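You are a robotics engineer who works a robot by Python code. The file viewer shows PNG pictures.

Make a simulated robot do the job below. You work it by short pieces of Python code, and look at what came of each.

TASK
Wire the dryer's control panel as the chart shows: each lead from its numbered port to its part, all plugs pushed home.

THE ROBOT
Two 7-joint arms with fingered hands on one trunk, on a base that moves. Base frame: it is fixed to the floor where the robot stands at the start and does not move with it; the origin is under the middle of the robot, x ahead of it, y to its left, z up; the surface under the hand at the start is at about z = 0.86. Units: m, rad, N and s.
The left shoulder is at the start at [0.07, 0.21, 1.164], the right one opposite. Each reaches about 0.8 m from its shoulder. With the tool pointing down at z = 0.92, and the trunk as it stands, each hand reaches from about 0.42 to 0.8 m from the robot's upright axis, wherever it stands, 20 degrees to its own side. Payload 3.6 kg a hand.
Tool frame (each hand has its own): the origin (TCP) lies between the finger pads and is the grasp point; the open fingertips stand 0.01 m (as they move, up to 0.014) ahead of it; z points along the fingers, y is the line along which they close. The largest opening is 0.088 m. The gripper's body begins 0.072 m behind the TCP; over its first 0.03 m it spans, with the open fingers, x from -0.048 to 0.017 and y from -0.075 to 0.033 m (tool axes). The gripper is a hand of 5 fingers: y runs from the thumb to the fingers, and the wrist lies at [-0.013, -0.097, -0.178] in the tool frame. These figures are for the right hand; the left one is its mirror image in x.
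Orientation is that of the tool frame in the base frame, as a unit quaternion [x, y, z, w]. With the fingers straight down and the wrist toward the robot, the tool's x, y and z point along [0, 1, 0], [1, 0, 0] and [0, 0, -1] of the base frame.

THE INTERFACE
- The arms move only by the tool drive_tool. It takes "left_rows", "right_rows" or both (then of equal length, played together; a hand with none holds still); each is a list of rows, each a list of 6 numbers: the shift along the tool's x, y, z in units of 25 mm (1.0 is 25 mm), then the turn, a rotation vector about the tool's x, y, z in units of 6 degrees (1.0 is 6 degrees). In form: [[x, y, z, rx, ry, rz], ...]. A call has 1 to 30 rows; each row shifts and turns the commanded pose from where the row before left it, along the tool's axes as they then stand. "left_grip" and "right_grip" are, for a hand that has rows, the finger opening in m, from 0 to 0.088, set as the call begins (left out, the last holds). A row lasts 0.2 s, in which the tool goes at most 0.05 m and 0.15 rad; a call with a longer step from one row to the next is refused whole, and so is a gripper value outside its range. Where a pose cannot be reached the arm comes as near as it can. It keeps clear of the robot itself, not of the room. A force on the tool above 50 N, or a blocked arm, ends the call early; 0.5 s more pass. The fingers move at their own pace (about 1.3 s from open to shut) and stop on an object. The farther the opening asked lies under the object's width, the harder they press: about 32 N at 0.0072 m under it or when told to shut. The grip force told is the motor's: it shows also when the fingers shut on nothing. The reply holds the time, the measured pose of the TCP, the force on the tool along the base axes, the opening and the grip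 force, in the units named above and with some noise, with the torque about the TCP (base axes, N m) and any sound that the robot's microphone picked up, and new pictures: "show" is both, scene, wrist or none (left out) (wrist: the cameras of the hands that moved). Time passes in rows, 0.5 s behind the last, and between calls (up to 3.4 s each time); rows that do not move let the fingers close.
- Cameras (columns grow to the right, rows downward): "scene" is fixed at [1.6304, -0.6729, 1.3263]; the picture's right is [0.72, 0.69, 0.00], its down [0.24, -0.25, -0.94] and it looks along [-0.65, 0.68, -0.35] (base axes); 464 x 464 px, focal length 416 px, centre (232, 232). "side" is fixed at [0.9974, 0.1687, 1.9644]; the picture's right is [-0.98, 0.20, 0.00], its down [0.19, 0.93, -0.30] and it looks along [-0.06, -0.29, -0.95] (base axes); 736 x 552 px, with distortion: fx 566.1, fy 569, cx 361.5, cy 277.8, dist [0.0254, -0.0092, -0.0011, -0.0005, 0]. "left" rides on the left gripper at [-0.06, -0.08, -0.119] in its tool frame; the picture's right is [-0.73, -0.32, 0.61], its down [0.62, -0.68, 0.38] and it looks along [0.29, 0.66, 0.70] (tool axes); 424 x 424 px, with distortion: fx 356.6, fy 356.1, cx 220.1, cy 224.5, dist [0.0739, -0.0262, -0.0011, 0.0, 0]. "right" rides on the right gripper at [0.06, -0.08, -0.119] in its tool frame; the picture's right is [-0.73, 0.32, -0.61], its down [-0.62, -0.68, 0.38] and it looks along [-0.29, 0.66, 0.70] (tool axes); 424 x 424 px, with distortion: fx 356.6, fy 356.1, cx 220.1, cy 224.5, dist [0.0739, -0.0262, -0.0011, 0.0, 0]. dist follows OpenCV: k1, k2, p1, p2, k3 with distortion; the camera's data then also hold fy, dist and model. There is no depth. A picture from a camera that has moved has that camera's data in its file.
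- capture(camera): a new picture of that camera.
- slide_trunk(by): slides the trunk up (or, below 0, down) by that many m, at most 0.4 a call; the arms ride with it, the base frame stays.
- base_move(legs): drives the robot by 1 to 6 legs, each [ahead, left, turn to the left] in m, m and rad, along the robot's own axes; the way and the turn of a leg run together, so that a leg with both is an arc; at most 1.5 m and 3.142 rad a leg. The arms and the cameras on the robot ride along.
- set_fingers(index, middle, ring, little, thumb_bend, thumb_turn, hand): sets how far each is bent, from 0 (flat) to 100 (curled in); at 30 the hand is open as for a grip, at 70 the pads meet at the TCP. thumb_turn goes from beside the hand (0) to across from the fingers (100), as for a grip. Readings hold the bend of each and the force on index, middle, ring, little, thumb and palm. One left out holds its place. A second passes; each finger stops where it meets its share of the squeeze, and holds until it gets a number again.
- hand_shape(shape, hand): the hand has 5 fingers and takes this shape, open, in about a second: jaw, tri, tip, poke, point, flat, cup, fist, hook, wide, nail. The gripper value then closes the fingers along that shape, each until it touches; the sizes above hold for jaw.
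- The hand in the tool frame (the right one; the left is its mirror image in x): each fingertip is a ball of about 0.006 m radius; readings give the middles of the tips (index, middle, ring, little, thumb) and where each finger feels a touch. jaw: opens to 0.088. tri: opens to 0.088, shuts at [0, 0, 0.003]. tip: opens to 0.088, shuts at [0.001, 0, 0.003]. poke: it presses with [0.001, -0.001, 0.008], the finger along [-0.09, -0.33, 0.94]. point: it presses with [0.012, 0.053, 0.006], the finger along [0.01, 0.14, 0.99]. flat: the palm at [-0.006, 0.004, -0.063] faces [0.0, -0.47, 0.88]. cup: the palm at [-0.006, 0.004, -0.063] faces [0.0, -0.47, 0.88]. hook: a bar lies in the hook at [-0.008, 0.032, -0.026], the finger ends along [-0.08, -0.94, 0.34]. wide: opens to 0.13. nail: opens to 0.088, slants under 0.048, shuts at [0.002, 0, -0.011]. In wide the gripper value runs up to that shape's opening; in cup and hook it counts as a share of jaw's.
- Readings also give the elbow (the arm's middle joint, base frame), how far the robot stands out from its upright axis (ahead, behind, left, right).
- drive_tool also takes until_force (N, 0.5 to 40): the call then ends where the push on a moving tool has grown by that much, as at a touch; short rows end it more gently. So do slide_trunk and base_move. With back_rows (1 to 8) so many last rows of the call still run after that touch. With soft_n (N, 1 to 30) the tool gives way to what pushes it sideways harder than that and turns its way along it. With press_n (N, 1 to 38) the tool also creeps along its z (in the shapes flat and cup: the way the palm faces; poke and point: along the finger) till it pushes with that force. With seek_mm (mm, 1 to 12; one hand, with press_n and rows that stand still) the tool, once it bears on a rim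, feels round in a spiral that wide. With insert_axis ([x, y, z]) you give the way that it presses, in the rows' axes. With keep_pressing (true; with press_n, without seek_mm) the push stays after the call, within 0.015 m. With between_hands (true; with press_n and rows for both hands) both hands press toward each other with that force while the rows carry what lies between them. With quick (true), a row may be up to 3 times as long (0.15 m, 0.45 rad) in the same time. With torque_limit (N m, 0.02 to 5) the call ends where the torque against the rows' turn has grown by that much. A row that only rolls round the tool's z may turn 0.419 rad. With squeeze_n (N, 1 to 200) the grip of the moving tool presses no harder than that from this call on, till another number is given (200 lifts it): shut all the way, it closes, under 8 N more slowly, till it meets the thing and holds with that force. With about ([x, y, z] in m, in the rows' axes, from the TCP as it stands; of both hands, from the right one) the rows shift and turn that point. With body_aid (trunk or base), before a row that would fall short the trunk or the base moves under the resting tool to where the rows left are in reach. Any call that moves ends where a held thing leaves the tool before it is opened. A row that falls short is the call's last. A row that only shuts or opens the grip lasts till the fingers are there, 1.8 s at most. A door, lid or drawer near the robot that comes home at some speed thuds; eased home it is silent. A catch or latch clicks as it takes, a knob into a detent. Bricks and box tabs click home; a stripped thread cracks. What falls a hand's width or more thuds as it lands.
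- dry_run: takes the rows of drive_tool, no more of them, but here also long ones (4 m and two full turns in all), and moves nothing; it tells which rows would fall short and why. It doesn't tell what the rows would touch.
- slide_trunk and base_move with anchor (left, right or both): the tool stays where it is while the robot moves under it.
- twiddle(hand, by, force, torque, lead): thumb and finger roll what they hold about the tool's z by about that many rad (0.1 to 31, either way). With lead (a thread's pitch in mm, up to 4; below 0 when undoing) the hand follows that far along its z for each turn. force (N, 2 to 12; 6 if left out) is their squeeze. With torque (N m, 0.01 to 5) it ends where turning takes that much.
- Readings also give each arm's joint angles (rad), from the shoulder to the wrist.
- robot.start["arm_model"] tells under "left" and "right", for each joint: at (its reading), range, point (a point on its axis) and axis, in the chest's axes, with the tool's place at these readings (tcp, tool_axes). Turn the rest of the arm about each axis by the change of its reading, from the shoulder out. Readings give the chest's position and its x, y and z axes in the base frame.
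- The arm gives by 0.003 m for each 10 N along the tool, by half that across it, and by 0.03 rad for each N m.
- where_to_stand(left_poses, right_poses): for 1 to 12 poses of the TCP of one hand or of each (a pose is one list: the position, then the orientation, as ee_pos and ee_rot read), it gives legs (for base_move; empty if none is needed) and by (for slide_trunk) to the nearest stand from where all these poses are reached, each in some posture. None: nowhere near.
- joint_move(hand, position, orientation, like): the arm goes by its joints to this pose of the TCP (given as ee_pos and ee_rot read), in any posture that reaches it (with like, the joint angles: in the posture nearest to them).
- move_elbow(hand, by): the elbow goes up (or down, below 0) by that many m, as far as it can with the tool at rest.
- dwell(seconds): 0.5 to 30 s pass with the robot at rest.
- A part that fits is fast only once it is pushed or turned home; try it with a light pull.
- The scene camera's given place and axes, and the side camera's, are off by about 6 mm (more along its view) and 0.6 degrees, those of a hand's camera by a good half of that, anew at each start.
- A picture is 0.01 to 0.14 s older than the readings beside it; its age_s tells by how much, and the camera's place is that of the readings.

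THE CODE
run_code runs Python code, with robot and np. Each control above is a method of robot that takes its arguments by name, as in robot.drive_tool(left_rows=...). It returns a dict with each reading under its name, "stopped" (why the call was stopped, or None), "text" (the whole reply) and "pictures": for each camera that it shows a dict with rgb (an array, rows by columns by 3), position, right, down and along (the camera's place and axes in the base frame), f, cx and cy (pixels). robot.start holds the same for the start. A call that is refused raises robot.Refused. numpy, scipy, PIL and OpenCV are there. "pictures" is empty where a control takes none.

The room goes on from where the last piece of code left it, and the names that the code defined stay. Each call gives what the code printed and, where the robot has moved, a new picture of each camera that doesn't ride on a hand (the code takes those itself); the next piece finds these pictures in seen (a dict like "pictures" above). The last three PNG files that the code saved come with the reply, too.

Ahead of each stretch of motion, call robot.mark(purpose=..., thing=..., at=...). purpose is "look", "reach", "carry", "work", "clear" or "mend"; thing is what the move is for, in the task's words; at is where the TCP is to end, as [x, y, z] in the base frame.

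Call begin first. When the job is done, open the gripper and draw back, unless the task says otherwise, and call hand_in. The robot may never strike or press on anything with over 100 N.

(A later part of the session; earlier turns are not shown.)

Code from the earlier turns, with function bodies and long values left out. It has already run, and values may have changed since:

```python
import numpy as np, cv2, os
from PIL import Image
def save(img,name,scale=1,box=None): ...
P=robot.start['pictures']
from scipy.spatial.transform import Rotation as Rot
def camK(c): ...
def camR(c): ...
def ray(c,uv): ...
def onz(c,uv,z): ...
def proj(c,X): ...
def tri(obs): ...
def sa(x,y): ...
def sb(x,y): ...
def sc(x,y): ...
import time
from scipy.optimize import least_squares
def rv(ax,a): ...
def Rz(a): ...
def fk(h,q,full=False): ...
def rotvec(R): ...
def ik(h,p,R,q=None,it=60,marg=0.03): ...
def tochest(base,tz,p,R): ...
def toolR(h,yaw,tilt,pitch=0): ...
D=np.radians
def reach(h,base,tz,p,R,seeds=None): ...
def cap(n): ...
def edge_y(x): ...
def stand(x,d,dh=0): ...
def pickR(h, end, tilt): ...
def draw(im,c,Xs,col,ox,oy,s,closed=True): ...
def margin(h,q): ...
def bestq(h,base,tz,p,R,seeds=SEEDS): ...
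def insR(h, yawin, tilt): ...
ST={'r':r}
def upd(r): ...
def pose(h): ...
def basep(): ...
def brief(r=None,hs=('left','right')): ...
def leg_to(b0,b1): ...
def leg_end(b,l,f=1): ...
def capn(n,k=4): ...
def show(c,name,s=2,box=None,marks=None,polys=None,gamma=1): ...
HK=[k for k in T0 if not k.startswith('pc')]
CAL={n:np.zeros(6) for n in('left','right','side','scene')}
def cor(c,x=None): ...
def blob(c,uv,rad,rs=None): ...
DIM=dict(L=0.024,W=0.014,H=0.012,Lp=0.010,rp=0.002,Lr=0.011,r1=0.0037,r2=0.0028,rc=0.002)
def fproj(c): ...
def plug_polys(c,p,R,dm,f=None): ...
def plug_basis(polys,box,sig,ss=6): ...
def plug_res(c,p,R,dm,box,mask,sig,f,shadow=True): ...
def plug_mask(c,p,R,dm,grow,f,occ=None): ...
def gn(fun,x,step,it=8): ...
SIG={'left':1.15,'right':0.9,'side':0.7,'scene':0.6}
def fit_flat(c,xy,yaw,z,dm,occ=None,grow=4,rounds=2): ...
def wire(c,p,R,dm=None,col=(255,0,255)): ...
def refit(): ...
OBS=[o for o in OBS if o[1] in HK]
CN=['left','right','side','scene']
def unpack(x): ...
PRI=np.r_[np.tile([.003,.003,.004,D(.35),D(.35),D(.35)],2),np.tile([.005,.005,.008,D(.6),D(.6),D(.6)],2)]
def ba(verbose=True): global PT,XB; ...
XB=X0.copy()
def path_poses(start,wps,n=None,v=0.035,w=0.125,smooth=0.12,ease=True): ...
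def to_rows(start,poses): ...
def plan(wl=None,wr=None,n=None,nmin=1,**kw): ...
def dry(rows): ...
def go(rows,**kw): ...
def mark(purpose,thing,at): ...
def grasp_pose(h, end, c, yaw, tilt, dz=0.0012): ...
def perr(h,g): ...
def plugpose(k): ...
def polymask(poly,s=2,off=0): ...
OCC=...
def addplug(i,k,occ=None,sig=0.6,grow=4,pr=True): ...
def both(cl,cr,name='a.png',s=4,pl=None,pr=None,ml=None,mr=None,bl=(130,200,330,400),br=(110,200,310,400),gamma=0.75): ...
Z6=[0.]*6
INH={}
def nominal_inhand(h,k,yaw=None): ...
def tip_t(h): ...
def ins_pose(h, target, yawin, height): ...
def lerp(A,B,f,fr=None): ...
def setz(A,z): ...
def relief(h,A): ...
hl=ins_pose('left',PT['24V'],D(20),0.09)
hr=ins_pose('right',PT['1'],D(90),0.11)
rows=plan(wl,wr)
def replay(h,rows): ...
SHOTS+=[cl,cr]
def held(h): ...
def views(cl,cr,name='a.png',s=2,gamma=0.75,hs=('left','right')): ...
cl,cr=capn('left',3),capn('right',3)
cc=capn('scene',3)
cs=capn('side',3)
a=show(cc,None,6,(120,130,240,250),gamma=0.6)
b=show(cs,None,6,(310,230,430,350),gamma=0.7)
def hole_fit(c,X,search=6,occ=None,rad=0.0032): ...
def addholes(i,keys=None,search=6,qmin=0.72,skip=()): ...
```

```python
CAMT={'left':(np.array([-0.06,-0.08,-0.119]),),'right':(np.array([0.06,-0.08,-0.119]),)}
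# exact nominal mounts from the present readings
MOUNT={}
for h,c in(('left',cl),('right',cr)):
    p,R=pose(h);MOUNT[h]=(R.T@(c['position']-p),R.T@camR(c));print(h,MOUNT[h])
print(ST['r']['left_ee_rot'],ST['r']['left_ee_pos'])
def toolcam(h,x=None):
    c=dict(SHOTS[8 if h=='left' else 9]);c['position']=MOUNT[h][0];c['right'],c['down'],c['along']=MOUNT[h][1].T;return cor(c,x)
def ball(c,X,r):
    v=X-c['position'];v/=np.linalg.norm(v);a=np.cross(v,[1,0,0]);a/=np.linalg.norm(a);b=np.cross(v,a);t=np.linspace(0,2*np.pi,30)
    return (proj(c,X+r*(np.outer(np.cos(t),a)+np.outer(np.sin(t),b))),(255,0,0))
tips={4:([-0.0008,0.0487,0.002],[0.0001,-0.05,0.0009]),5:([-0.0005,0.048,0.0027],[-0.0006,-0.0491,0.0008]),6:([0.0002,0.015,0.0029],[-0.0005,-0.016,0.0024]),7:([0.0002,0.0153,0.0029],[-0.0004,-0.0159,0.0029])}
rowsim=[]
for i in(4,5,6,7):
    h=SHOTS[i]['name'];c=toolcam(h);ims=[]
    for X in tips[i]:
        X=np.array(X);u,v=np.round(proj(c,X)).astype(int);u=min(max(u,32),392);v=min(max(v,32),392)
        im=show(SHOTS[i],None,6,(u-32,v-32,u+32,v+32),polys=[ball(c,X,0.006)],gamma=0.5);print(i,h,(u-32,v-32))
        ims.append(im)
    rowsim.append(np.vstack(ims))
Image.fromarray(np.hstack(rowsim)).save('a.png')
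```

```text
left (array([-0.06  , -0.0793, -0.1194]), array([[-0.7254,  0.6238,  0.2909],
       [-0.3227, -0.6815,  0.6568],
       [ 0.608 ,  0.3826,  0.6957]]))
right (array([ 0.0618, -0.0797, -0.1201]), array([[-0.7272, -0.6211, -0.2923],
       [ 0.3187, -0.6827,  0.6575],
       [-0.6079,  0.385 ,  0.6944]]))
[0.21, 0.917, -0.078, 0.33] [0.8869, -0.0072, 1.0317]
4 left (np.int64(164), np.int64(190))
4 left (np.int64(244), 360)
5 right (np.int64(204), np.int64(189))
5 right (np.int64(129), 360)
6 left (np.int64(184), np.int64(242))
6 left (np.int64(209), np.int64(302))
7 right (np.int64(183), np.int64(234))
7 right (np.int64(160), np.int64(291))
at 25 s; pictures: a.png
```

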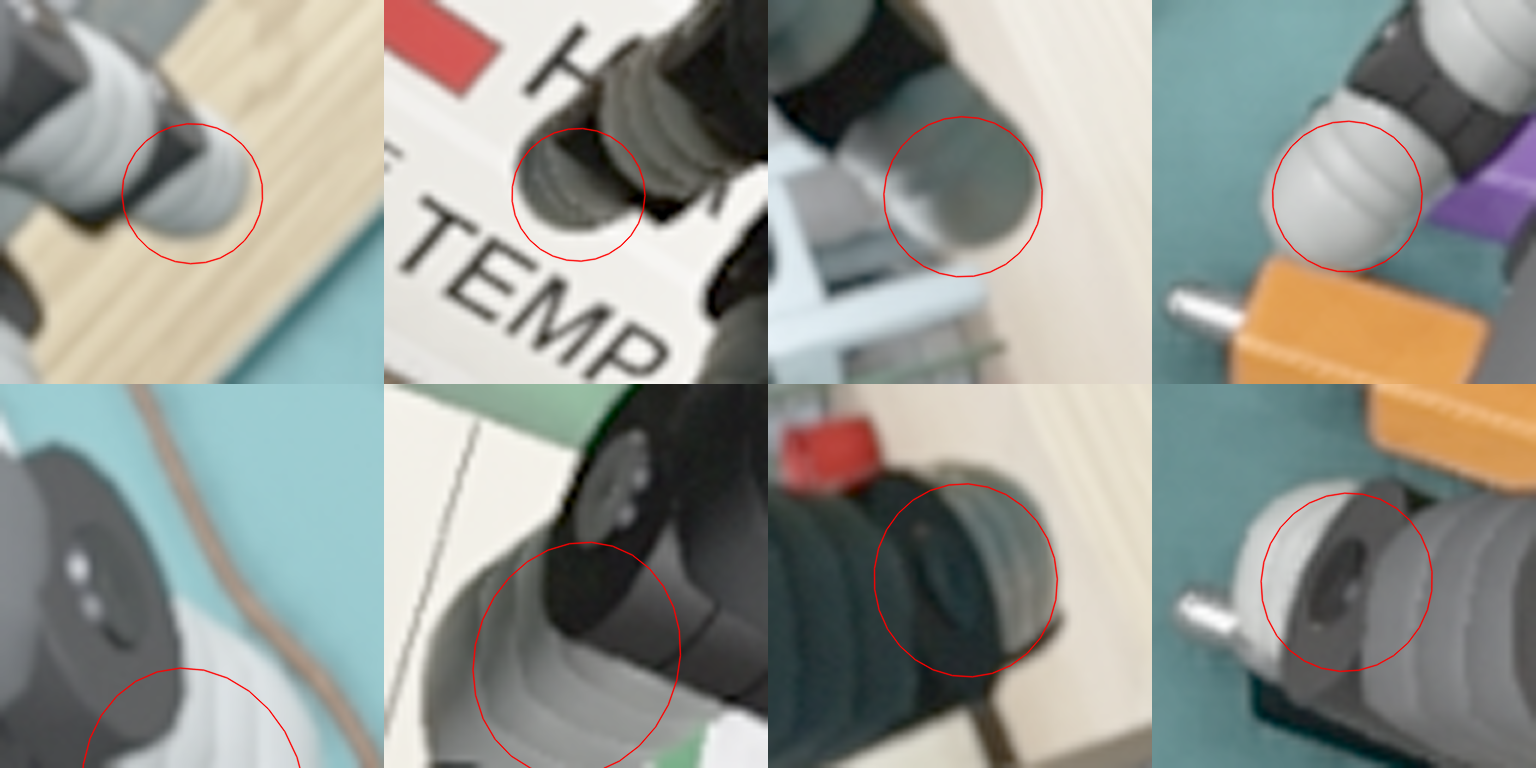

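```python
s0=robot.start
for h in('left','right'):
    p=np.array(s0[h+'_ee_pos']);R=Rot.from_quat(s0[h+'_ee_rot']).as_matrix();c=P[h]
    print(h,s0[h+'_ee_pos'],s0[h+'_ee_rot'],R.T@(c['position']-p));print(R.T@camR(c))
x=robot.capture(camera='right');print(x['text'],x['taken'],{k:v for k,v in x['pictures']['right'].items() if k!='rgb'})
print(robot.dry_run(left_rows=[Z6],right_rows=[Z6]))
```

```text
left [0.5449, 0.2186, 1.12] [0.707, 0.707, 0.0, -0.001] [-0.0587 -0.0792 -0.1184]
[[-0.7273  0.6224  0.2891]
 [-0.3219 -0.6814  0.6573]
 [ 0.6061  0.385   0.696 ]]
right [0.5434, -0.1645, 1.1026] [0.707, 0.707, 0.0, 0.0] [ 0.0587 -0.0782 -0.1193]
[[-0.7268 -0.6226 -0.29  ]
 [ 0.3225 -0.6821  0.6563]
 [-0.6064  0.3835  0.6966]]
taken  {'position': array([ 1.0399, -0.2852,  1.0537]), 'right': array([-0.328 , -0.0149,  0.9445]), 'down': array([0.7463, 0.6089, 0.2687]), 'along': array([-0.5791,  0.7931, -0.1886]), 'f': 356.6, 'cx': 220.1, 'cy': 224.5, 'fy': 356.1, 'dist': array([ 0.0739, -0.0262, -0.0011,  0.    ,  0.    ]), 'model': 'radial', 'age_s': 0.092}
{'stopped': None, 'text': 'every row is in reach\nleft fingertips at the last pose, as now bent (base frame): [[0.892, 0.0, 1.031], [0.852, 0.008, 1.067], [0.839, 0.014, 1.062], [0.829, 0.017, 1.059], [0.885, -0.016, 1.033]]\nright fingertips at the last pose, as now bent (base frame): [[0.966, -0.145, 1.025], [0.973, -0.182, 1.064], [0.975, -0.178, 1.079], [0.977, -0.176, 1.09], [0.985, -0.148, 1.025]]', 'every row is in reach': '', 'left fingertips at the last pose, as now bent (base frame)': [[0.892, 0.0, 1.031], [0.852, 0.008, 1.067], [0.839, 0.014, 1.062], [0.829, 0.017, 1.059], [0.885, -0.016, 1.033]], 'right fingertips at the last pose, as now bent (base frame)': [[0.966, -0.145, 1.025], [0.973, -0.182, 1.064], [0.975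, -0.178, 1.079], [0.977, -0.176, 1.09], [0.985, -0.148, 1.025]], 'pictures': {}}
at 25 s; pictures: scene, side
```

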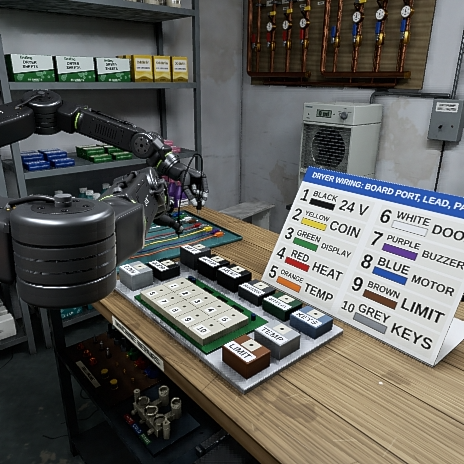

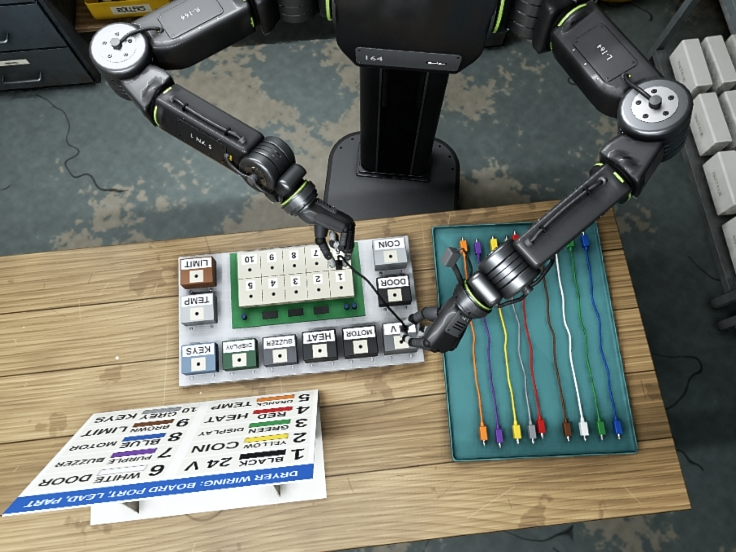

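```python
Mr=np.array([[-0.727,-0.6225,-0.290],[0.322,-0.682,0.6568],[-0.6065,0.384,0.696]]);u,s,vt=np.linalg.svd(Mr);Mr=u@vt
Ml=np.diag([-1,1,1])@Mr@np.diag([-1,1,1])
MOUNT={'right':(np.array([0.06,-0.08,-0.119]),Mr),'left':(np.array([-0.06,-0.08,-0.119]),Ml)}
def cpose(c):
    t,M=MOUNT[c['name']];R=camR(c)@M.T;return np.array(c['position'])-R@t,R
rd={2:[0.5449,0.2186,1.12],1:[0.5434,-0.1645,1.1026],4:[0.6864,-0.0316,1.1214],5:[1.0531,-0.1453,1.1022],6:[0.8017,0.1684,0.9213],7:[0.7454,-0.1837,0.9228],8:pose('left')[0],9:pose('right')[0]}
tg={6:[0.8032,0.17,0.922],7:[0.7461,-0.1829,0.9217],8:hl[0],9:hr[0]}
for i,p in rd.items():
    q,R=cpose(SHOTS[i]);print(i,SHOTS[i]['name'],'cam-read base',np.round((q-p)*1000,1),'tool',np.round(R.T@(q-p)*1000,1),'cam-target',np.round((q-tg[i])*1000,1) if i in tg else '')
for h,i,g in(('left',8,hl),('right',9,hr)):
    print(h,np.degrees(rotvec(cpose(SHOTS[i])[1]@g[1].T)),np.degrees(rotvec(pose(h)[1]@g[1].T)))
rowsim=[]
for i in(4,5,6,7):
    h=SHOTS[i]['name'];c=toolcam(h);ims=[]
    for X in tips[i]:
        X=np.array(X);u,v=np.round(proj(c,X)).astype(int);u=min(max(u,32),392);v=min(max(v,32),392)
        ims.append(show(SHOTS[i],None,5,(u-32,v-32,u+32,v+32),polys=[ball(c,X,0.006)],gamma=0.5))
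    rowsim.append(np.vstack(ims))
Image.fromarray(np.hstack(rowsim)).save('a.png')
```

```text
2 left cam-read base [ 0.9  1.1 -0.6] tool [1.1 0.9 0.6] cam-target 
1 right cam-read base [ 1.7 -1.3  0.3] tool [-1.3  1.7 -0.3] cam-target 
4 left cam-read base [ 1.2 -1.  -1.1] tool [-1.5 -0.6  1.1] cam-target 
5 right cam-read base [ 2.7 -0.7  1.3] tool [-2.8  0.1 -1.3] cam-target 
6 left cam-read base [ 1.2 -0.  -1. ] tool [-0.6  1.2  0.7] cam-target [-0.3 -1.6 -1.7]
7 right cam-read base [1.  0.  0.4] tool [ 0.1 -1.  -0.5] cam-target [ 0.3 -0.8  1.5]
8 left cam-read base [-0.1  0.9  0.3] tool [ 0.1  0.8 -0.5] cam-target [ 1.7  1.2 -1.8]
9 right cam-read base [-0.6 -1.9 -0.4] tool [ 1.5  0.4 -1.3] cam-target [-2.4 -0.3 -0.3]
left [-0.0617  0.4076  0.2151] [-0.1313  0.3124  0.2601]
right [ 0.4052 -0.2176  0.3621] [ 0.332  -0.406   0.3508]
at 25 s; pictures: a.png
```

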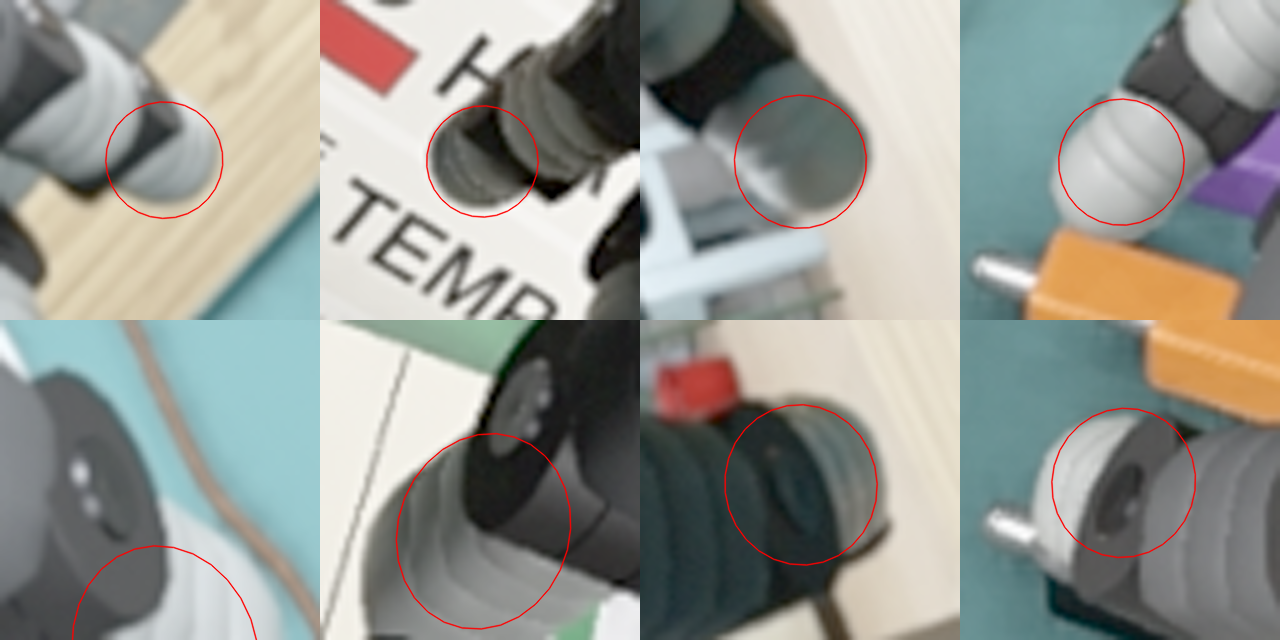

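```python
from scipy.ndimage import map_coordinates
from scipy.optimize import minimize
def tcp_px(h,x): return proj(toolcam(h,x),np.array([0,0,0.003]))
SYM0=np.array([tcp_px('right',CAL['right'])[0]+tcp_px('left',CAL['left'])[0]-0.8,tcp_px('right',CAL['right'])[1]-tcp_px('left',CAL['left'])[1]+2.9])
def ba(verbose=True,sp=0.0004,sr=D(0.08)):
    global XB,PT
    by={}
    for o in OBS: by.setdefault(o[0],[]).append(o)
    cal,X=unpack(XB);Wh={}
    for i,os_ in by.items():
        n=SHOTS[i]['name'];Cv=np.diag(np.repeat([o[3]**2 for o in os_],2))
        if n in('left','right'):
            Xs=np.array([X[o[1]] for o in os_]);b=fproj(cor(SHOTS[i],cal[n]))(Xs).ravel()
            J=np.array([fproj(cor(SHOTS[i],cal[n]+np.eye(6)[j]*(sp if j<3 else sr)))(Xs).ravel()-b for j in range(6)]).T;Cv=Cv+J@J.T
        w,V=np.linalg.eigh(Cv);Wh[i]=(V/np.sqrt(w))@V.T
    def fun(x,raw=False):
        cal,X=unpack(x);rs=[];out={}
        for i,os_ in by.items():
            e=fproj(cor(SHOTS[i],cal[SHOTS[i]['name']]))(np.array([X[o[1]] for o in os_]))-np.array([o[2] for o in os_]);out[i]=e;rs.append(Wh[i]@e.ravel())
        if raw:return out
        a,b=tcp_px('right',cal['right']),tcp_px('left',cal['left'])
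        return np.r_[np.concatenate(rs),x[:24]/PRI,x[86:106]/0.0002,(np.array([a[0]+b[0],a[1]-b[1]])-SYM0)/0.8]
    s=least_squares(fun,XB,x_scale=0.001,loss='soft_l1',f_scale=2,max_nfev=8);XB=s.x;cal,PT=unpack(XB);CAL.update(cal)
    if verbose:
        sd=np.sqrt(np.diag(np.linalg.pinv(s.jac.T@s.jac)))
        for i,n in enumerate(CN[:2]): print(n,np.round(cal[n][:3]*1000,1),np.round(np.degrees(cal[n][3:]),2),'sd',np.round(sd[6*i:6*i+3]*1000,1))
        print('panel',XB[24:35],'sd',sd[24:30]);print('z parts',XB[35:45],'plug z',round(XB[45],4))
        print({i:(SHOTS[i]['name'][0],len(e),round(float(np.sqrt((e**2).mean())),2)) for i,e in list(fun(XB,True).items())[-12:]})
ba()
def cropmask(poly,s,o):
    m=np.zeros((424,424),np.uint8);cv2.fillPoly(m,[np.round((np.array(poly,float)+.5)/s-.5+o).astype(np.int32)],1);return m>0
THUMB={'right':cropmask([(240,480),(255,420),(300,365),(360,352),(410,345),(425,385),(470,375),(560,370),(590,400),(580,300),(640,180),(780,30),(1400,30),(1400,780),(560,720),(460,620),(380,575),(300,550)],6,(135,230)),
'left':cropmask([(-600,100),(0,100),(100,300),(115,455),(200,437),(280,440),(330,402),(400,405),(460,420),(500,470),(510,560),(470,610),(380,650),(0,780),(-600,780)],6,(170,230))}
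THUMB={h:cv2.dilate(m.astype(np.uint8),np.ones((5,5),np.uint8))>0 for h,m in THUMB.items()}
DIM.update(W=0.0116,H=0.0116,rp=0.002)
def edge_samples(o,dm):
    # o: eye in the plug frame -> points and edge directions that can be seen
    h=np.array([dm['L'],dm['W'],dm['H']])/2;Pp=[];Dd=[];Ww=[]
    def seg(a,b,n,w=1):
        t=(np.arange(n)+.5)/n;Pp.append(np.outer(1-t,a)+np.outer(t,b));Dd.append(np.tile((b-a)/np.linalg.norm(b-a),(n,1)));Ww.append(np.full(n,w))
    for ax in range(3):
        i,j=[k for k in range(3) if k!=ax]
        for si in(-1,1):
            for sj in(-1,1):
                vi=si*o[i]>h[i];vj=sj*o[j]>h[j]
                if not(vi or vj):continue
                a=np.zeros(3);rr=0.0003 if vi!=vj else 0.0003;a[i]=si*(h[i]-rr);a[j]=sj*(h[j]-rr);b=a.copy();a[ax]=-h[ax]*0.88;b[ax]=h[ax]*0.88
                seg(a,b,int(h[ax]*2/0.0009),1 if vi!=vj else 0.6)
    n=np.array([0,-o[2],o[1]]);n/=np.linalg.norm(n);X=np.array([1.,0,0])
    for s in(-1,1):
        seg(X*(h[0]+0.001)+s*n*dm['rp'],X*(h[0]+dm['Lp']-0.002)+s*n*dm['rp'],8,1.2)
        seg(-X*(h[0]+0.0005)+s*n*dm['r1'],-X*(h[0]+dm['Lr'])+s*n*dm['r2'],10)
        seg(-X*(h[0]+dm['Lr']+0.004)+s*n*0.0017,-X*(h[0]+dm['Lr']+0.012)+s*n*0.0017,8,0.5)
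    if abs(o[0])<0.6*np.linalg.norm(o): seg(X*(h[0]+dm['Lp'])-n*0.001,X*(h[0]+dm['Lp'])+n*0.001,4,1.2)
    Pp=np.vstack(Pp);Dd=np.vstack(Dd);Ww=np.concatenate(Ww)
    t=np.linspace(0.0008,0.04,60);v=o-Pp;v/=np.linalg.norm(v,axis=1)[:,None];Q=Pp[:,None]+v[:,None]*t[None,:,None]
    rad=np.hypot(Q[...,1],Q[...,2]);inb=(np.abs(Q)<h-0.0005).all(2)|((Q[...,0]<-h[0])&(Q[...,0]>-h[0]-dm['Lr'])&(rad<dm['r2']-0.0002))|((Q[...,0]<-h[0])&(rad<0.0015))
    k=~inb.any(1);return Pp[k],Dd[k],Ww[k]
def grads(c,sg=0.8,gamma=0.6):
    g=cv2.GaussianBlur((255*(np.clip(c['rgb'],0,255)/255)**gamma).astype(np.float32),(0,0),sg)
    return np.dstack([cv2.Sobel(g,cv2.CV_32F,1,0)/8,cv2.Sobel(g,cv2.CV_32F,0,1)/8])
def edge_score(G,f,p,R,smp,occ):
    Pp,Dd,Ww=smp;a=f(Pp@R.T+p);d=f((Pp+Dd*0.001)@R.T+p)-a;d/=np.linalg.norm(d,axis=1)[:,None]+1e-9
    g=cv2.remap(G[...,:3],a[:,:1].astype(np.float32),a[:,1:].astype(np.float32),cv2.INTER_CUBIC)[:,0];g2=cv2.remap(G[...,3:],a[:,:1].astype(np.float32),a[:,1:].astype(np.float32),cv2.INTER_CUBIC)[:,0]
    gn_=np.linalg.norm(-d[:,1:]*g+d[:,:1]*g2,axis=1);gt=np.linalg.norm(d[:,:1]*g+d[:,1:]*g2,axis=1)
    s=np.sqrt(gn_+1)-np.sqrt(gt+1)
    if occ is not None:
        i=np.clip(np.round(a).astype(int),0,np.array(occ.shape[::-1])-1);s=np.where(occ[i[:,1],i[:,0]],1.0,s)
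    return (s*Ww).sum()
def search(cost,sc,n=500,seed=0,keep=5):
    rg=np.random.default_rng(seed);Xs=np.vstack([np.zeros(len(sc)),rg.normal(size=(n,len(sc)))*sc]);cs=np.array([cost(x) for x in Xs]);best=None
    for i in np.argsort(cs)[:keep]:
        s=minimize(lambda u:cost(u*sc),Xs[i]/sc,method='Nelder-Mead',options=dict(initial_simplex=np.vstack([Xs[i]/sc,Xs[i]/sc+0.35*np.eye(len(sc))]),xatol=0.01,fatol=0.05,maxfev=500))
        if best is None or s.fun<best.fun:best=s
    return best.x*sc,best.fun
def touch_mid(h):
    t=ST['r'].get(h+'_touch');
    try: return (np.array(t[0],float)+np.array(t[4],float))/2
    except Exception as e: print('touch?',t);return None
def fit_inhand(h,c,ymid=-0.0004,sp=0.002,sa=D(3),store=True):
    tc=toolcam(h);f=fproj(tc);G=grads(c);p0,R0=INH[h];p0=np.r_[p0[0],ymid,p0[2]];smp=edge_samples((tc['position']-p0)@R0,DIM)
    Gc=[np.ascontiguousarray(G)][0];sc=np.array([sp,0.0005,sp,D(2),sa,D(2)]);piv=np.array([0,ymid,0.003])
    def P_(x):
        Q=cv2.Rodrigues(x[3:])[0];return piv+Q@(p0-piv)+x[:3],Q@R0
    x,fv=search(lambda x:-edge_score(Gc,f,*P_(x),smp,THUMB[h])+4*((x/sc)**2).sum(),sc)
    p,R=P_(x);tip=p+R[:,0]*(DIM['L']/2+DIM['Lp'])
    print(h,'dx mm',np.round(x[:3]*1000,1),'rot',np.round(np.degrees(x[3:]),1),'score',round(-fv),'mid',np.round(p*1000,1),'tip',np.round(tip*1000,1),'tilt',round(np.degrees(np.arctan2(R[0,0],R[2,0])),1))
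    if store:INH[h]=(p,R)
    return p,R
print(ST['r']['left_touch'])
NOM=dict(INH);t=time.time()
fit_inhand('left',cl,-0.0007,sp=0.0025);fit_inhand('right',cr,-0.0001);print(time.time()-t)
def inhand_pic(cl,cr,name='a.png',gamma=0.6,ml=None,mr=None):
    both(cl,cr,name,pl=wire(toolcam('left'),*INH['left']) if 'left' in INH else None,pr=wire(toolcam('right'),*INH['right']) if 'right' in INH else None,s=5,bl=(170,230,310,350),br=(125,230,265,350),gamma=gamma,ml=ml,mr=mr)
inhand_pic(cl,cr)
```

```text
left [ 2.2 -1.8  2.9] [-0.07 -0.01  0.03] sd [0.7 0.7 1. ]
right [ 2.6  0.5 -5.4] [ 0.04  0.08 -0.02] sd [0.6 0.6 0.7]
panel [ 1.0583 -0.2048 -0.105   0.0441  0.0541  0.8938  0.0761  0.1764  0.1902  0.0062  0.0811] sd [0.0005 0.0006 0.0015 0.0001 0.0003 0.0007]
z parts [0.9181 0.9101 0.9102 0.898  0.8981 0.8984 0.9123 0.9003 0.9036 0.9038] plug z 0.8692
{3: ('s', 40, 0.11), 0: ('s', 20, 0.19), 5: ('r', 8, 0.53), 1: ('r', 27, 0.28), 2: ('l', 10, 0.37), 4: ('l', 8, 0.61), 6: ('l', 2, 1.01), 7: ('r', 6, 0.47), 8: ('l', 4, 0.53), 9: ('r', 5, 0.34)}
[[-0.0015, 0.0048, 0.0028], None, None, None, [-0.0009, -0.007, 0.0019]]
left dx mm [-2.1  0.6 -3.1] rot [-0.3  0.3 -0.8] score 377 mid [-1.5 -0.1  3.4] tip [11.4 -0.2 18.7] tilt 40.1
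right dx mm [ 0.8 -0.1  0.4] rot [ 0.3  4.2 -0.8] score 352 mid [ 3.1 -0.3  7.3] tip [19.9 -0.6 18.2] tilt 56.9
13.628026485443115
at 25 s; pictures: a.png
```

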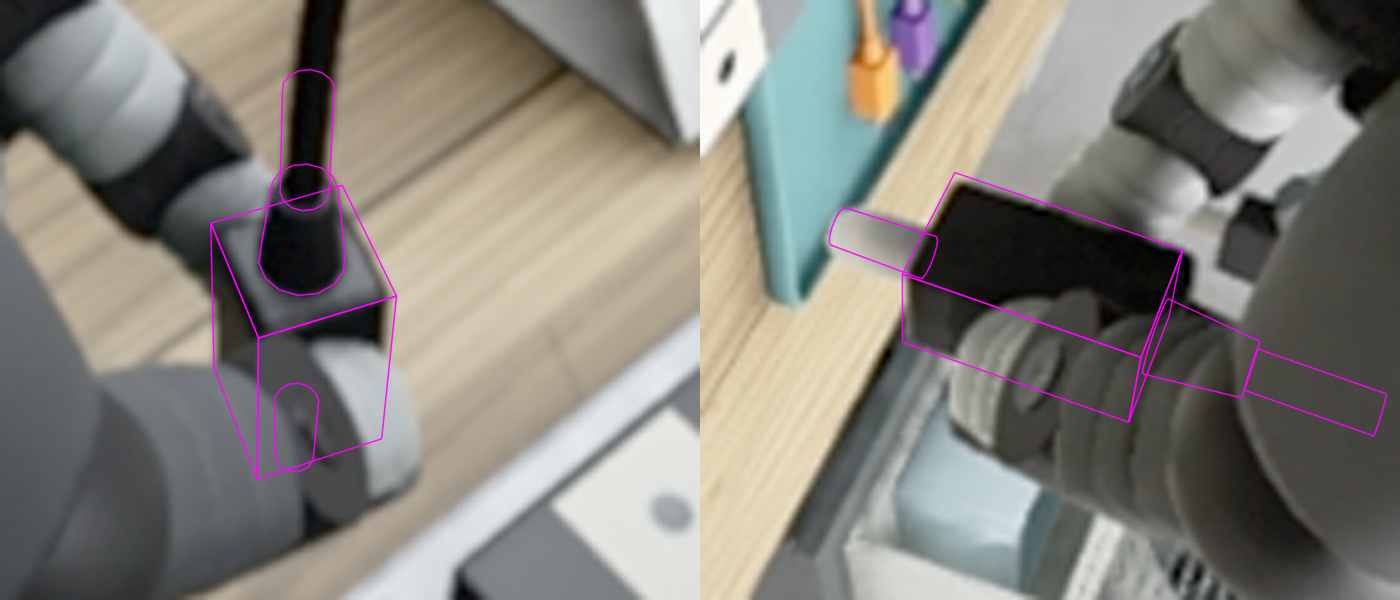

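```python
DIM.update(W=0.0112,H=0.0112)
CAMPOSE={}
def look(k=2):
    global cl,cr
    cl,cr=capn('left',k),capn('right',k);CAMPOSE['left']=cpose(cl);CAMPOSE['right']=cpose(cr)
    return cl,cr
CAMPOSE['left']=cpose(cl);CAMPOSE['right']=cpose(cr)
def held(h):
    p,R=CAMPOSE[h];pt,Rt=INH[h];return p+R@pt,R@Rt
INH.update(NOM);fit_inhand('left',cl,-0.0007,sp=0.0025);fit_inhand('right',cr,-0.0001)
cc=capn('scene',6);cs=capn('side',4)
def near_view(c,h,s=14,r=20,gamma=0.6,extra=None,draw=True):
    k=cor(c);p,R=held(h);u,v=np.round(proj(k,p+R[:,0]*0.005)).astype(int)
    return show(c,None,s,(u-r,v-r,u+r,v+r),polys=wire(k,p,R) if draw else None,gamma=gamma,marks=extra)
Image.fromarray(np.hstack([near_view(cc,'left',draw=False),near_view(cc,'left'),near_view(cc,'right')])).save('a.png')
```

```text
left dx mm [-2.1  0.3 -3.1] rot [-0.7  0.5 -1.6] score 392 mid [-1.5 -0.4  3.4] tip [11.4 -0.6 18.6] tilt 40.4
right dx mm [ 0.9 -0.   0.2] rot [-0.2  4.  -1.6] score 362 mid [ 3.2 -0.2  7.2] tip [19.9 -0.6 18.2] tilt 56.6
at 25 s; pictures: a.png
```

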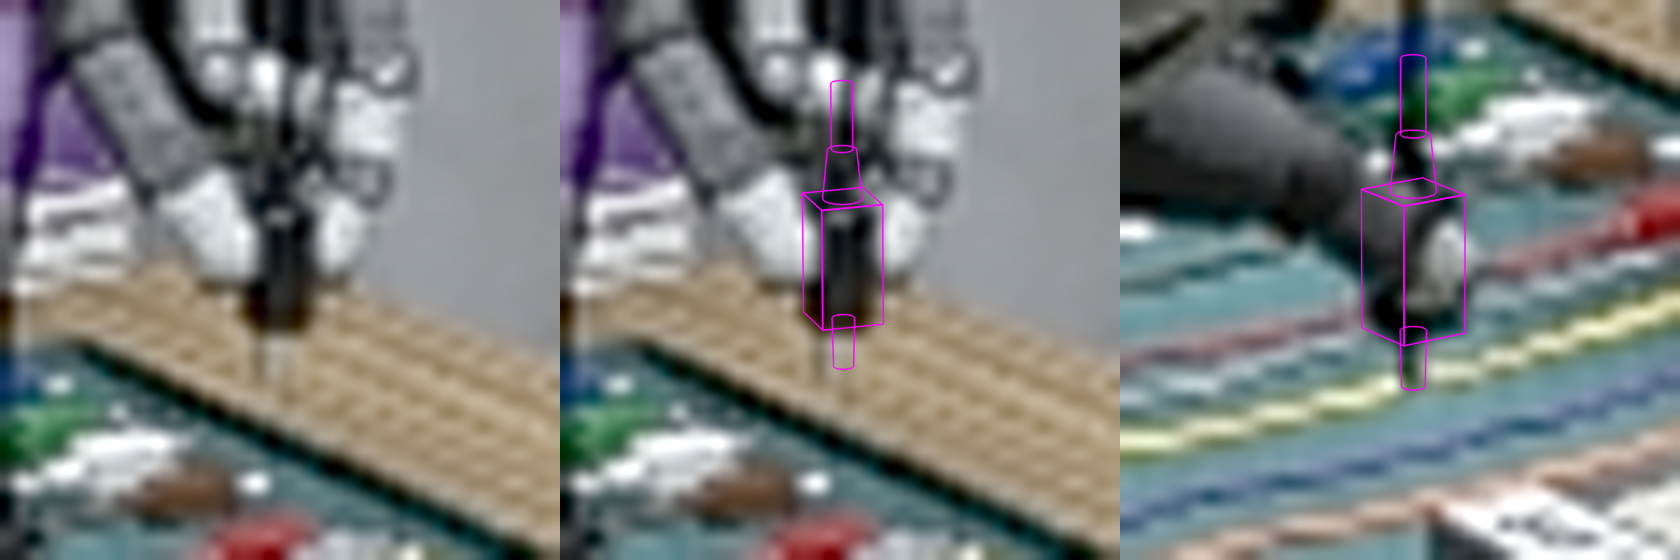

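```python
def rpose(h):
    r=ST['r'];return np.array(r[h+'_ee_pos'],float),Rot.from_quat(r[h+'_ee_rot']).as_matrix()
def pose(h): return CAMPOSE[h]
LOG=[]
def go(rows,**kw):
    r=upd(robot.drive_tool(**rows,**kw));look(1);look(2);LOG.append((r['clock'],rows,kw,dict(CAMPOSE),{h:rpose(h) for h in('left','right')}));return r
def perr(h,g):
    p,R=pose(h);print(h,'err mm',np.round((p-g[0])*1000,1),'deg',np.round(np.degrees(rotvec(R@g[1].T)),2),'read-cam',np.round((rpose(h)[0]-p)*1000,1),'elbow',ST['r'][h+'_elbow'])
def tipw(h): p,R=held(h);return p+R[:,0]*(DIM['L']/2+DIM['Lp'])
def brief(r=None,hs=('left','right')):
    r=r or ST['r']
    print('t',r['clock'],'stopped:',r['stopped'],'| base',np.round(basep()[0],3),round(basep()[1],3))
    for h in hs:
        print(' ',h,'F',r[h+'_wrist_force'],'T',r[h+'_wrist_torque'],'open',r[h+'_opening'],'grip',r[h+'_grip_force'],'ff',r[h+'_finger forces'],'q',np.round(r[h+'_joint angles'],2))
    known=('clock','left_','right_','trunk','robot x','stands','chest','left joints allow','right joints allow')
    for l in r['text'].split('\n'):
        if not l.startswith(known) or any(k in l for k in('mean','touch')): print('   >',l)
gl=ins_pose('left',PT['24V'],D(20),0.006);gr=ins_pose('right',PT['1'],D(90),0.006)
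mark('carry','black lead',gr[0])
r=go(plan([gl],[gr],v=0.02));brief();perr('left',gl);perr('right',gr)
SHOTS+=[cl,cr];print(len(SHOTS));addholes(10,skip=['24V']);addholes(11,skip=['24V'])
views(cl,cr)
```

```text
t 26.6 stopped: None | base [ 0.737 -0.618  1.272] 0.005
  left F [0.7, 0.2, -0.2] T [0.0, 0.03, 0.02] open 0.0082 grip 14.0 ff [13.2, 0.1, 0.1, 0.0, 13.2, 0.0] q [ 1.7   0.56 -2.08  1.45  1.87 -0.23  0.8 ]
  right F [0.1, -1.1, -0.1] T [0.0, -0.03, 0.04] open 0.0083 grip 14.2 ff [12.7, 0.0, 0.0, 0.0, 12.7, 0.0] q [ 1.18  1.01 -1.57  2.07  0.72 -0.3  -0.62]
   > left_touch: [[-0.001, 0.0061, 0.0024], -, -, -, [-0.0012, -0.006, 0.0019]]
   > right_touch: [[0.0027, 0.0058, 0.0031], -, -, -, [0.003, -0.0058, 0.002]]
left err mm [ 0.7 -0.2  1.2] deg [ 0.12 -0.02  0.11] read-cam [-0.6 -0.2  1. ] elbow [0.5001, -0.1853, 1.1904]
right err mm [ 1.7 -1.2 -0.1] deg [-0.33 -0.02  0.05] read-cam [-2.   1.5 -0.5] elbow [1.2412, -0.5197, 1.0985]
12
10 left HEAT:[-1.1 -0.8] q0.88 r3.0; MOTOR:[-15.6  35.6] q0.36 r27.2 X
11 right 1:[0.8 1.7] q0.54 r3.2 X; 2:[1.  2.7] q0.86 r3.1; 6:[1.5 2.5] q0.89 r3.3; 7:[1.8 3.7] q0.92 r3.2
at 27 s; pictures: scene, side, a.png
```

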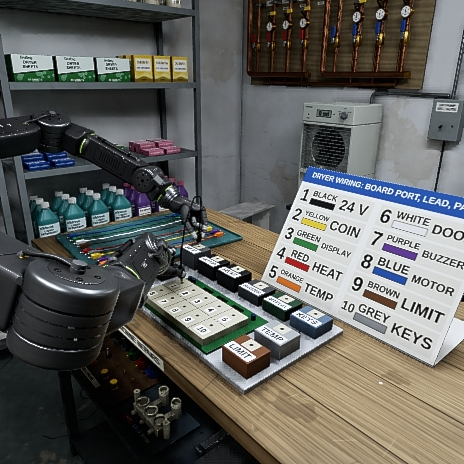

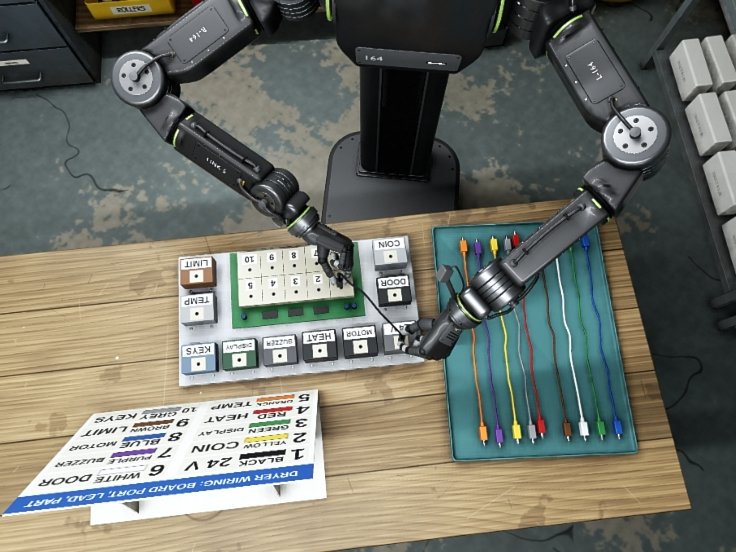

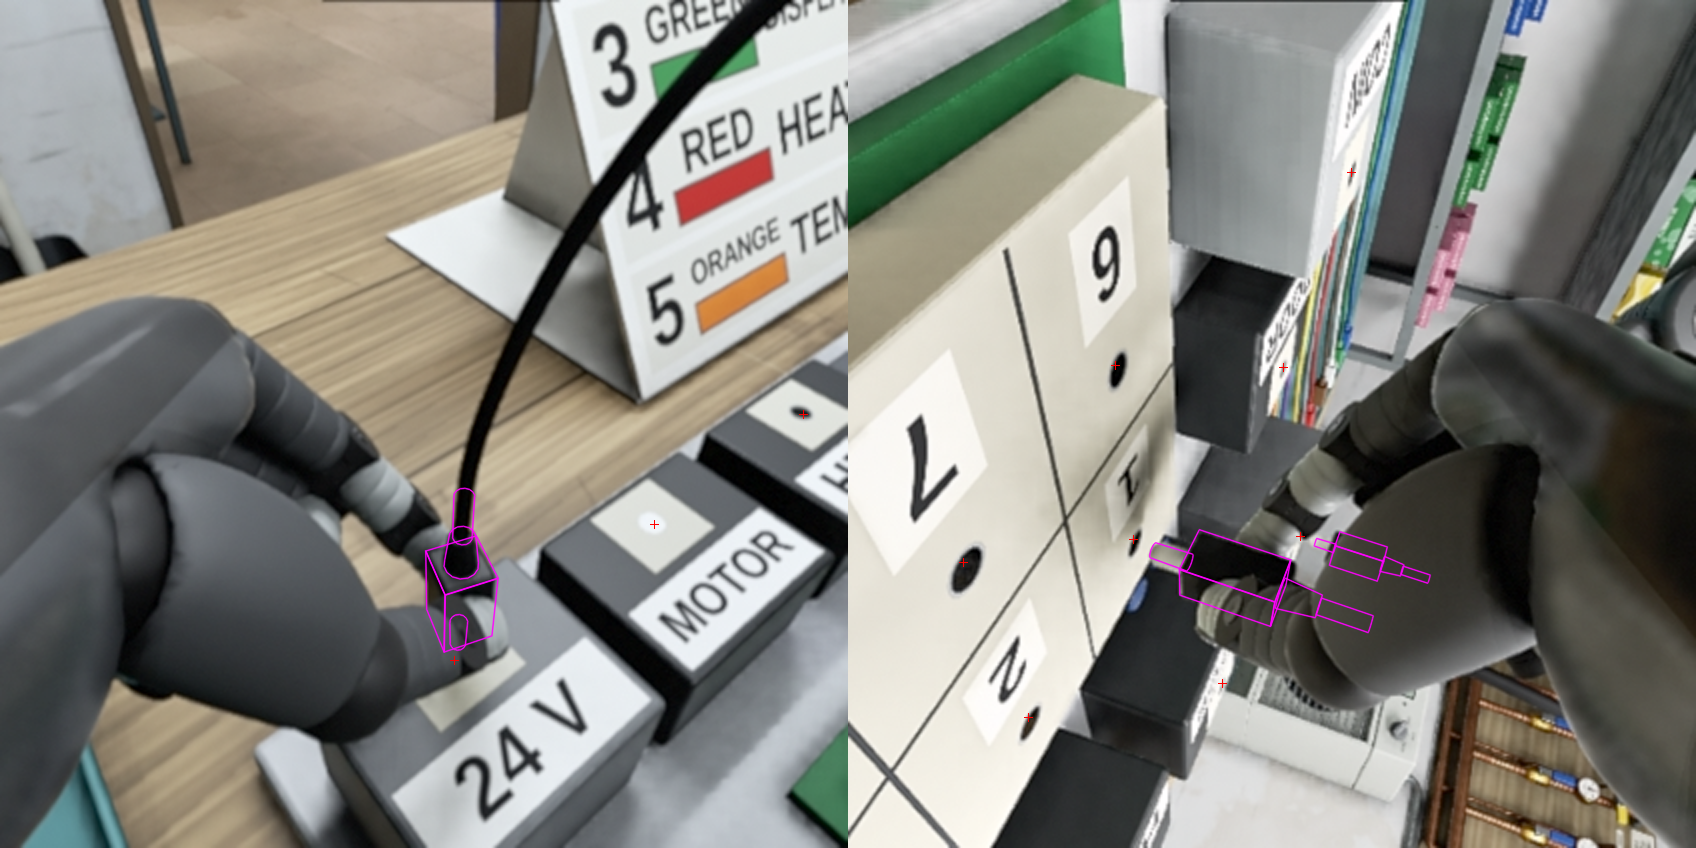

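```python
import inspect
def hole_fit(c,X,search=6,occ=None,rad=0.0031,sign=1):
    f=fproj(c);g=c['rgb'].mean(2);H,W=g.shape;a=np.linspace(0,2*np.pi,24,endpoint=False);cir=np.c_[np.cos(a),np.sin(a),0*a]
    c0=f(X[None])[0];e1=f(X+cir*rad)-c0;e2=f(X+cir*0.006)-c0;R=int(np.abs(e2).max())+2
    def msk(e,d=(0,0),ss=4):
        m=np.zeros(((2*R+1)*ss,)*2,np.uint8);cv2.fillConvexPoly(m,np.round(((e+R+d+.5)*ss-.5)*256).astype(np.int32),255,cv2.LINE_8,8)
        return cv2.resize(m.astype(np.float32)/255,(2*R+1,)*2,interpolation=cv2.INTER_AREA)
    sg=SIG[c['name']];T=cv2.GaussianBlur(msk(e1),(0,0),sg);M=msk(e2)>0.5
    gp=np.pad(g,R+search+2,constant_values=np.nan);op=np.pad(occ if occ is not None else np.zeros((H,W),bool),R+search+2)
    def patch(u,v):
        o=search+2;p=gp[v+o:v+o+2*R+1,u+o:u+o+2*R+1].copy();p[op[v+o:v+o+2*R+1,u+o:u+o+2*R+1]]=np.nan;return p
    u0,v0=np.round(c0).astype(int)
    if not(0<=u0<W and 0<=v0<H):return None
    def ncc(p,T):
        m=M&np.isfinite(p)
        if m.sum()<0.8*M.sum():return -1
        x=p[m]-p[m].mean();t=T[m]-T[m].mean();v=-(x@t)/np.sqrt((x@x)*(t@t)+1e-6);return max(v,-0.9*v)
    s,u,v=max((ncc(patch(u0+i,v0+j),T),u0+i,v0+j) for i in range(-search,search+1) for j in range(-search,search+1))
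    if s<0.6:return None
    p=patch(u,v);m=M&np.isfinite(p);yy,xx=np.mgrid[-R:R+1,-R:R+1]
    def res(x):
        t=cv2.GaussianBlur(msk(e1*np.clip(x[2],0.3,1.8),np.clip(x[:2],-3,3),8),(0,0),sg);A=np.c_[t[m],np.ones(m.sum()),xx[m],yy[m]];return p[m]-A@np.linalg.lstsq(A,p[m],rcond=None)[0]
    x,e=gn(res,[0,0,1],[0.3,0.3,0.08],it=5);q=1-e/np.std(p[m])
    return np.array([u,v])+x[:2],q,x[2]*rad
DONE=set()
def addholes(i,keys=None,search=7,qmin=0.6,skip=()):
    c=cor(SHOTS[i]);out=[];occ=OCC.get(c['name'])|THUMB[c['name']]
    for k in keys or HK:
        d=PT[k]-c['position']
        if k in skip or k in DONE or d@c['along']<0.7*np.linalg.norm(d) or -d[2]/np.linalg.norm(d)<0.2:continue
        x=hole_fit(c,PT[k],search,occ)
        if x is None:continue
        ok=x[1]>qmin and 0.0025<x[2]<0.0038
        out.append(f"{k}:{np.round(x[0]-proj(c,PT[k]),1)} q{x[1]:.2f}{'' if ok else ' X'}")
        OBS[:]=[o for o in OBS if not(o[0]==i and o[1]==k)]
        if ok: OBS.append((i,k,x[0],0.4))
    print(i,c['name'],'; '.join(out))
OFF={}
def localize(i,sp=0.001,sr=D(0.1)):
    c=SHOTS[i];n=c['name'];os_=[o for o in OBS if o[0]==i];sc=np.r_[[sp]*3,[sr]*3]
    if not os_: OFF[n]=np.zeros(3);print(n,'no holes seen');return np.zeros(6)
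    Xs=np.array([PT[o[1]] for o in os_]);uv=np.array([o[2] for o in os_])
    s=least_squares(lambda u:np.r_[(fproj(cor(c,CAL[n]+u*sc))(Xs)-uv).ravel()/0.5,u],np.zeros(6),loss='soft_l1',f_scale=2);x=s.x*sc
    k=cor(c,CAL[n]+x);k0=cor(c);p=cpose(c)[0];q=camR(k0).T@(p-k0['position']);OFF[n]=k['position']+camR(k)@q-p
    print(n,'true-minus-assumed TCP mm',np.round(OFF[n]*1000,1),'res',np.round(np.abs(s.fun[:-6]).max()*0.5,1));return x
addholes(10,skip=['24V']);addholes(11,skip=['24V']);ba(sp=0.0008,sr=D(0.1))
xl=localize(10);xr=localize(11)
INH.update(NOM);fit_inhand('left',cl,0.0,sp=0.0025);fit_inhand('right',cr,0.0)
for h,k in(('left','24V'),('right','1')): print(h,'tip-hole mm',np.round((tipw(h)+OFF[h]-PT[k])*1000,1),'axis',held(h)[1][:,0])
def ring(c,X,r=0.003,col=(255,0,0)):
    a=np.linspace(0,2*np.pi,25);return (proj(c,X+np.c_[np.cos(a),np.sin(a),0*a]*r),col)
kr=cor(cr,CAL['right']+xr);kl=cor(cl,CAL['left']+xl)
both(cl,cr,s=6,bl=(180,240,310,370),br=(125,225,255,355),pl=wire(toolcam('left'),*INH['left'])+[ring(kl,PT['24V'])],pr=wire(toolcam('right'),*INH['right'])+[ring(kr,PT['1']),ring(kr,PT['24V'])]+wire(kr,held('left')[0]+OFF['left'],held('left')[1],col=(0,255,0)),gamma=0.6)
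```

```text
10 left HEAT:[-1.1 -0.8] q0.88; MOTOR:[-1.2 -0.8] q0.88 X
11 right 1:[0.9 2.3] q0.72; 2:[1.  2.7] q0.86; 6:[1.4 2.5] q0.89; 7:[1.8 3.8] q0.92
left [ 2.4 -1.9  2.6] [-0.05 -0.03  0.06] sd [0.8 0.8 1.2]
right [ 2.3  0.3 -5.3] [ 0.04  0.14 -0.08] sd [0.6 0.6 0.8]
panel [ 1.0585 -0.2045 -0.1045  0.044   0.0541  0.8941  0.076   0.1763  0.1901  0.0062  0.0811] sd [0.0006 0.0007 0.0017 0.0001 0.0002 0.0007]
z parts [0.9183 0.9103 0.9104 0.8983 0.8984 0.8988 0.9123 0.9004 0.9041 0.9043] plug z 0.8693
{3: ('s', 40, 0.11), 0: ('s', 20, 0.19), 5: ('r', 8, 0.6), 1: ('r', 27, 0.22), 2: ('l', 10, 0.31), 4: ('l', 8, 0.63), 6: ('l', 2, 1.77), 7: ('r', 6, 0.6), 8: ('l', 4, 0.54), 9: ('r', 5, 0.53), 10: ('l', 1, 0.62), 11: ('r', 4, 1.01)}
left true-minus-assumed TCP mm [ 0.  -0.4 -0.1] res 0.0
right true-minus-assumed TCP mm [-0.3 -0.2 -0.3] res 0.1
left dx mm [-2.3  0.2 -3. ] rot [-1.2  0.5 -0.3] score 393 mid [-1.8  0.3  3.5] tip [11.2  0.5 18.8] tilt 40.3
right dx mm [ 0.8 -0.2 -0.2] rot [-1.3  2.6  0.6] score 309 mid [ 3.  -0.1  6.8] tip [19.4  0.3 18.2] tilt 55.3
left tip-hole mm [1.3 0.1 7.1] axis [ 0.0097  0.0196 -0.9998]
right tip-hole mm [ 0.3 -1.4  5.6] axis [-0.0393  0.0222 -0.999 ]
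at 27 s; pictures: a.png
```

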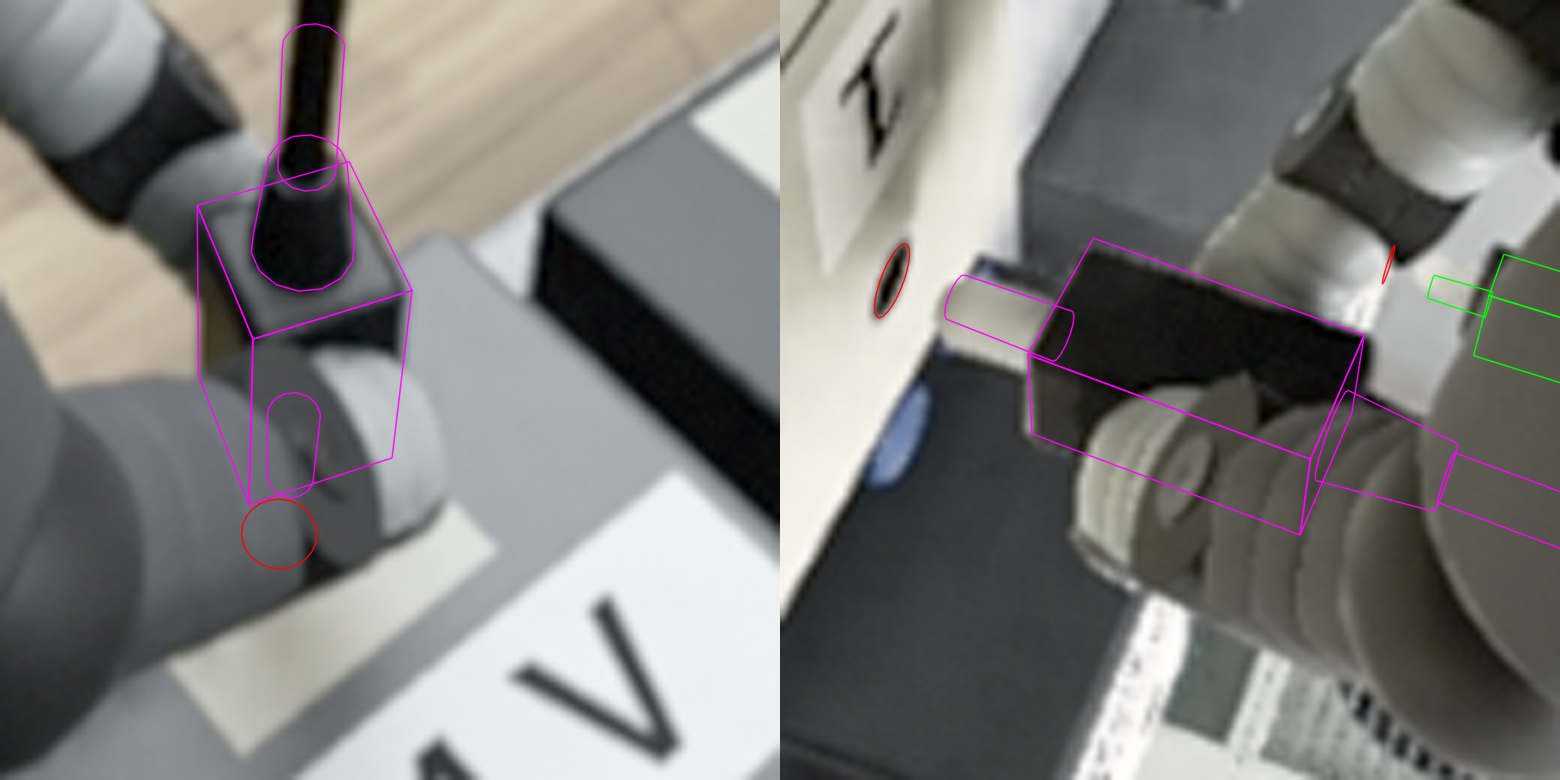

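```python
DIM.update(rp=0.0024,W=0.011,H=0.011)
INH.update(NOM);fit_inhand('left',cl,0.0,sp=0.0025);fit_inhand('right',cr,0.0)
YAW={'left':D(20),'right':D(90)}
def target(h,k,height,extra=(0,0,0)):
    p,R=ins_pose(h,PT[k],YAW[h],height);return p-OFF[h]+np.array(extra),R
def status(h,k): print(h,k,'tip-hole mm',np.round((tipw(h)+OFF[h]-PT[k])*1000,1),'axis',np.round(held(h)[1][:,0],3))
status('right','1')
def stepped(h,wps):
    return {h+'_rows':to_rows(pose(h),wps)}
mark('work','black lead',target('right','1',-0.009)[0])
wps=[target('right','1',z) for z in(0.004,0.002,0.0,-0.002,-0.004,-0.006,-0.008,-0.010)]
r=go(stepped('right',wps),until_force=5);brief(hs=['right']);status('right','1')
inhand_pic(cl,cr,mr=[(proj(cor(cr,CAL['right']+xr),PT['1']),)])
```

```text
left dx mm [-2.3  0.2 -3.1] rot [-2.  0. -0.] score 389 mid [-1.8  0.3  3.4] tip [11.1  0.9 18.8] tilt 39.9
right dx mm [ 0.9 -0.2 -0.4] rot [ 0.7  3.4 -1.4] score 332 mid [ 3.2 -0.3  6.5] tip [19.8 -0.9 17.7] tilt 56.0
right 1 tip-hole mm [ 1.4 -2.1  5.5] axis [ 0.008  0.004 -1.   ]
t 28.7 stopped: stopped in row 8 (right hand): the force on the tool changed by as much as was asked; the commanded pose now lies on the row's line, as far along as the tool got | base [ 0.737 -0.618  1.272] 0.005
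  right F [1.7, 0.1, 1.3] T [-0.03, -0.05, 0.01] open 0.0077 grip 31.9 ff [27.3, 0.0, 0.0, 0.0, 28.8, 0.0] q [ 1.15  1.   -1.56  2.05  0.7  -0.28 -0.62]
   > left_touch: [[-0.0009, 0.0057, 0.0035], -, -, -, [0.0, -0.0062, 0.0021]]
   > right_touch: [[0.0012, 0.0071, 0.0028], -, -, -, [0.0026, -0.0047, 0.0019]]
   > stopped in row 8 (right hand): the force on the tool changed by as much as was asked; the commanded pose now lies on the row's line, as far along as the tool got
right 1 tip-hole mm [ 0.7 -0.5 -5.4] axis [-0.005  0.003 -1.   ]
at 29 s; pictures: scene, side, a.png
```

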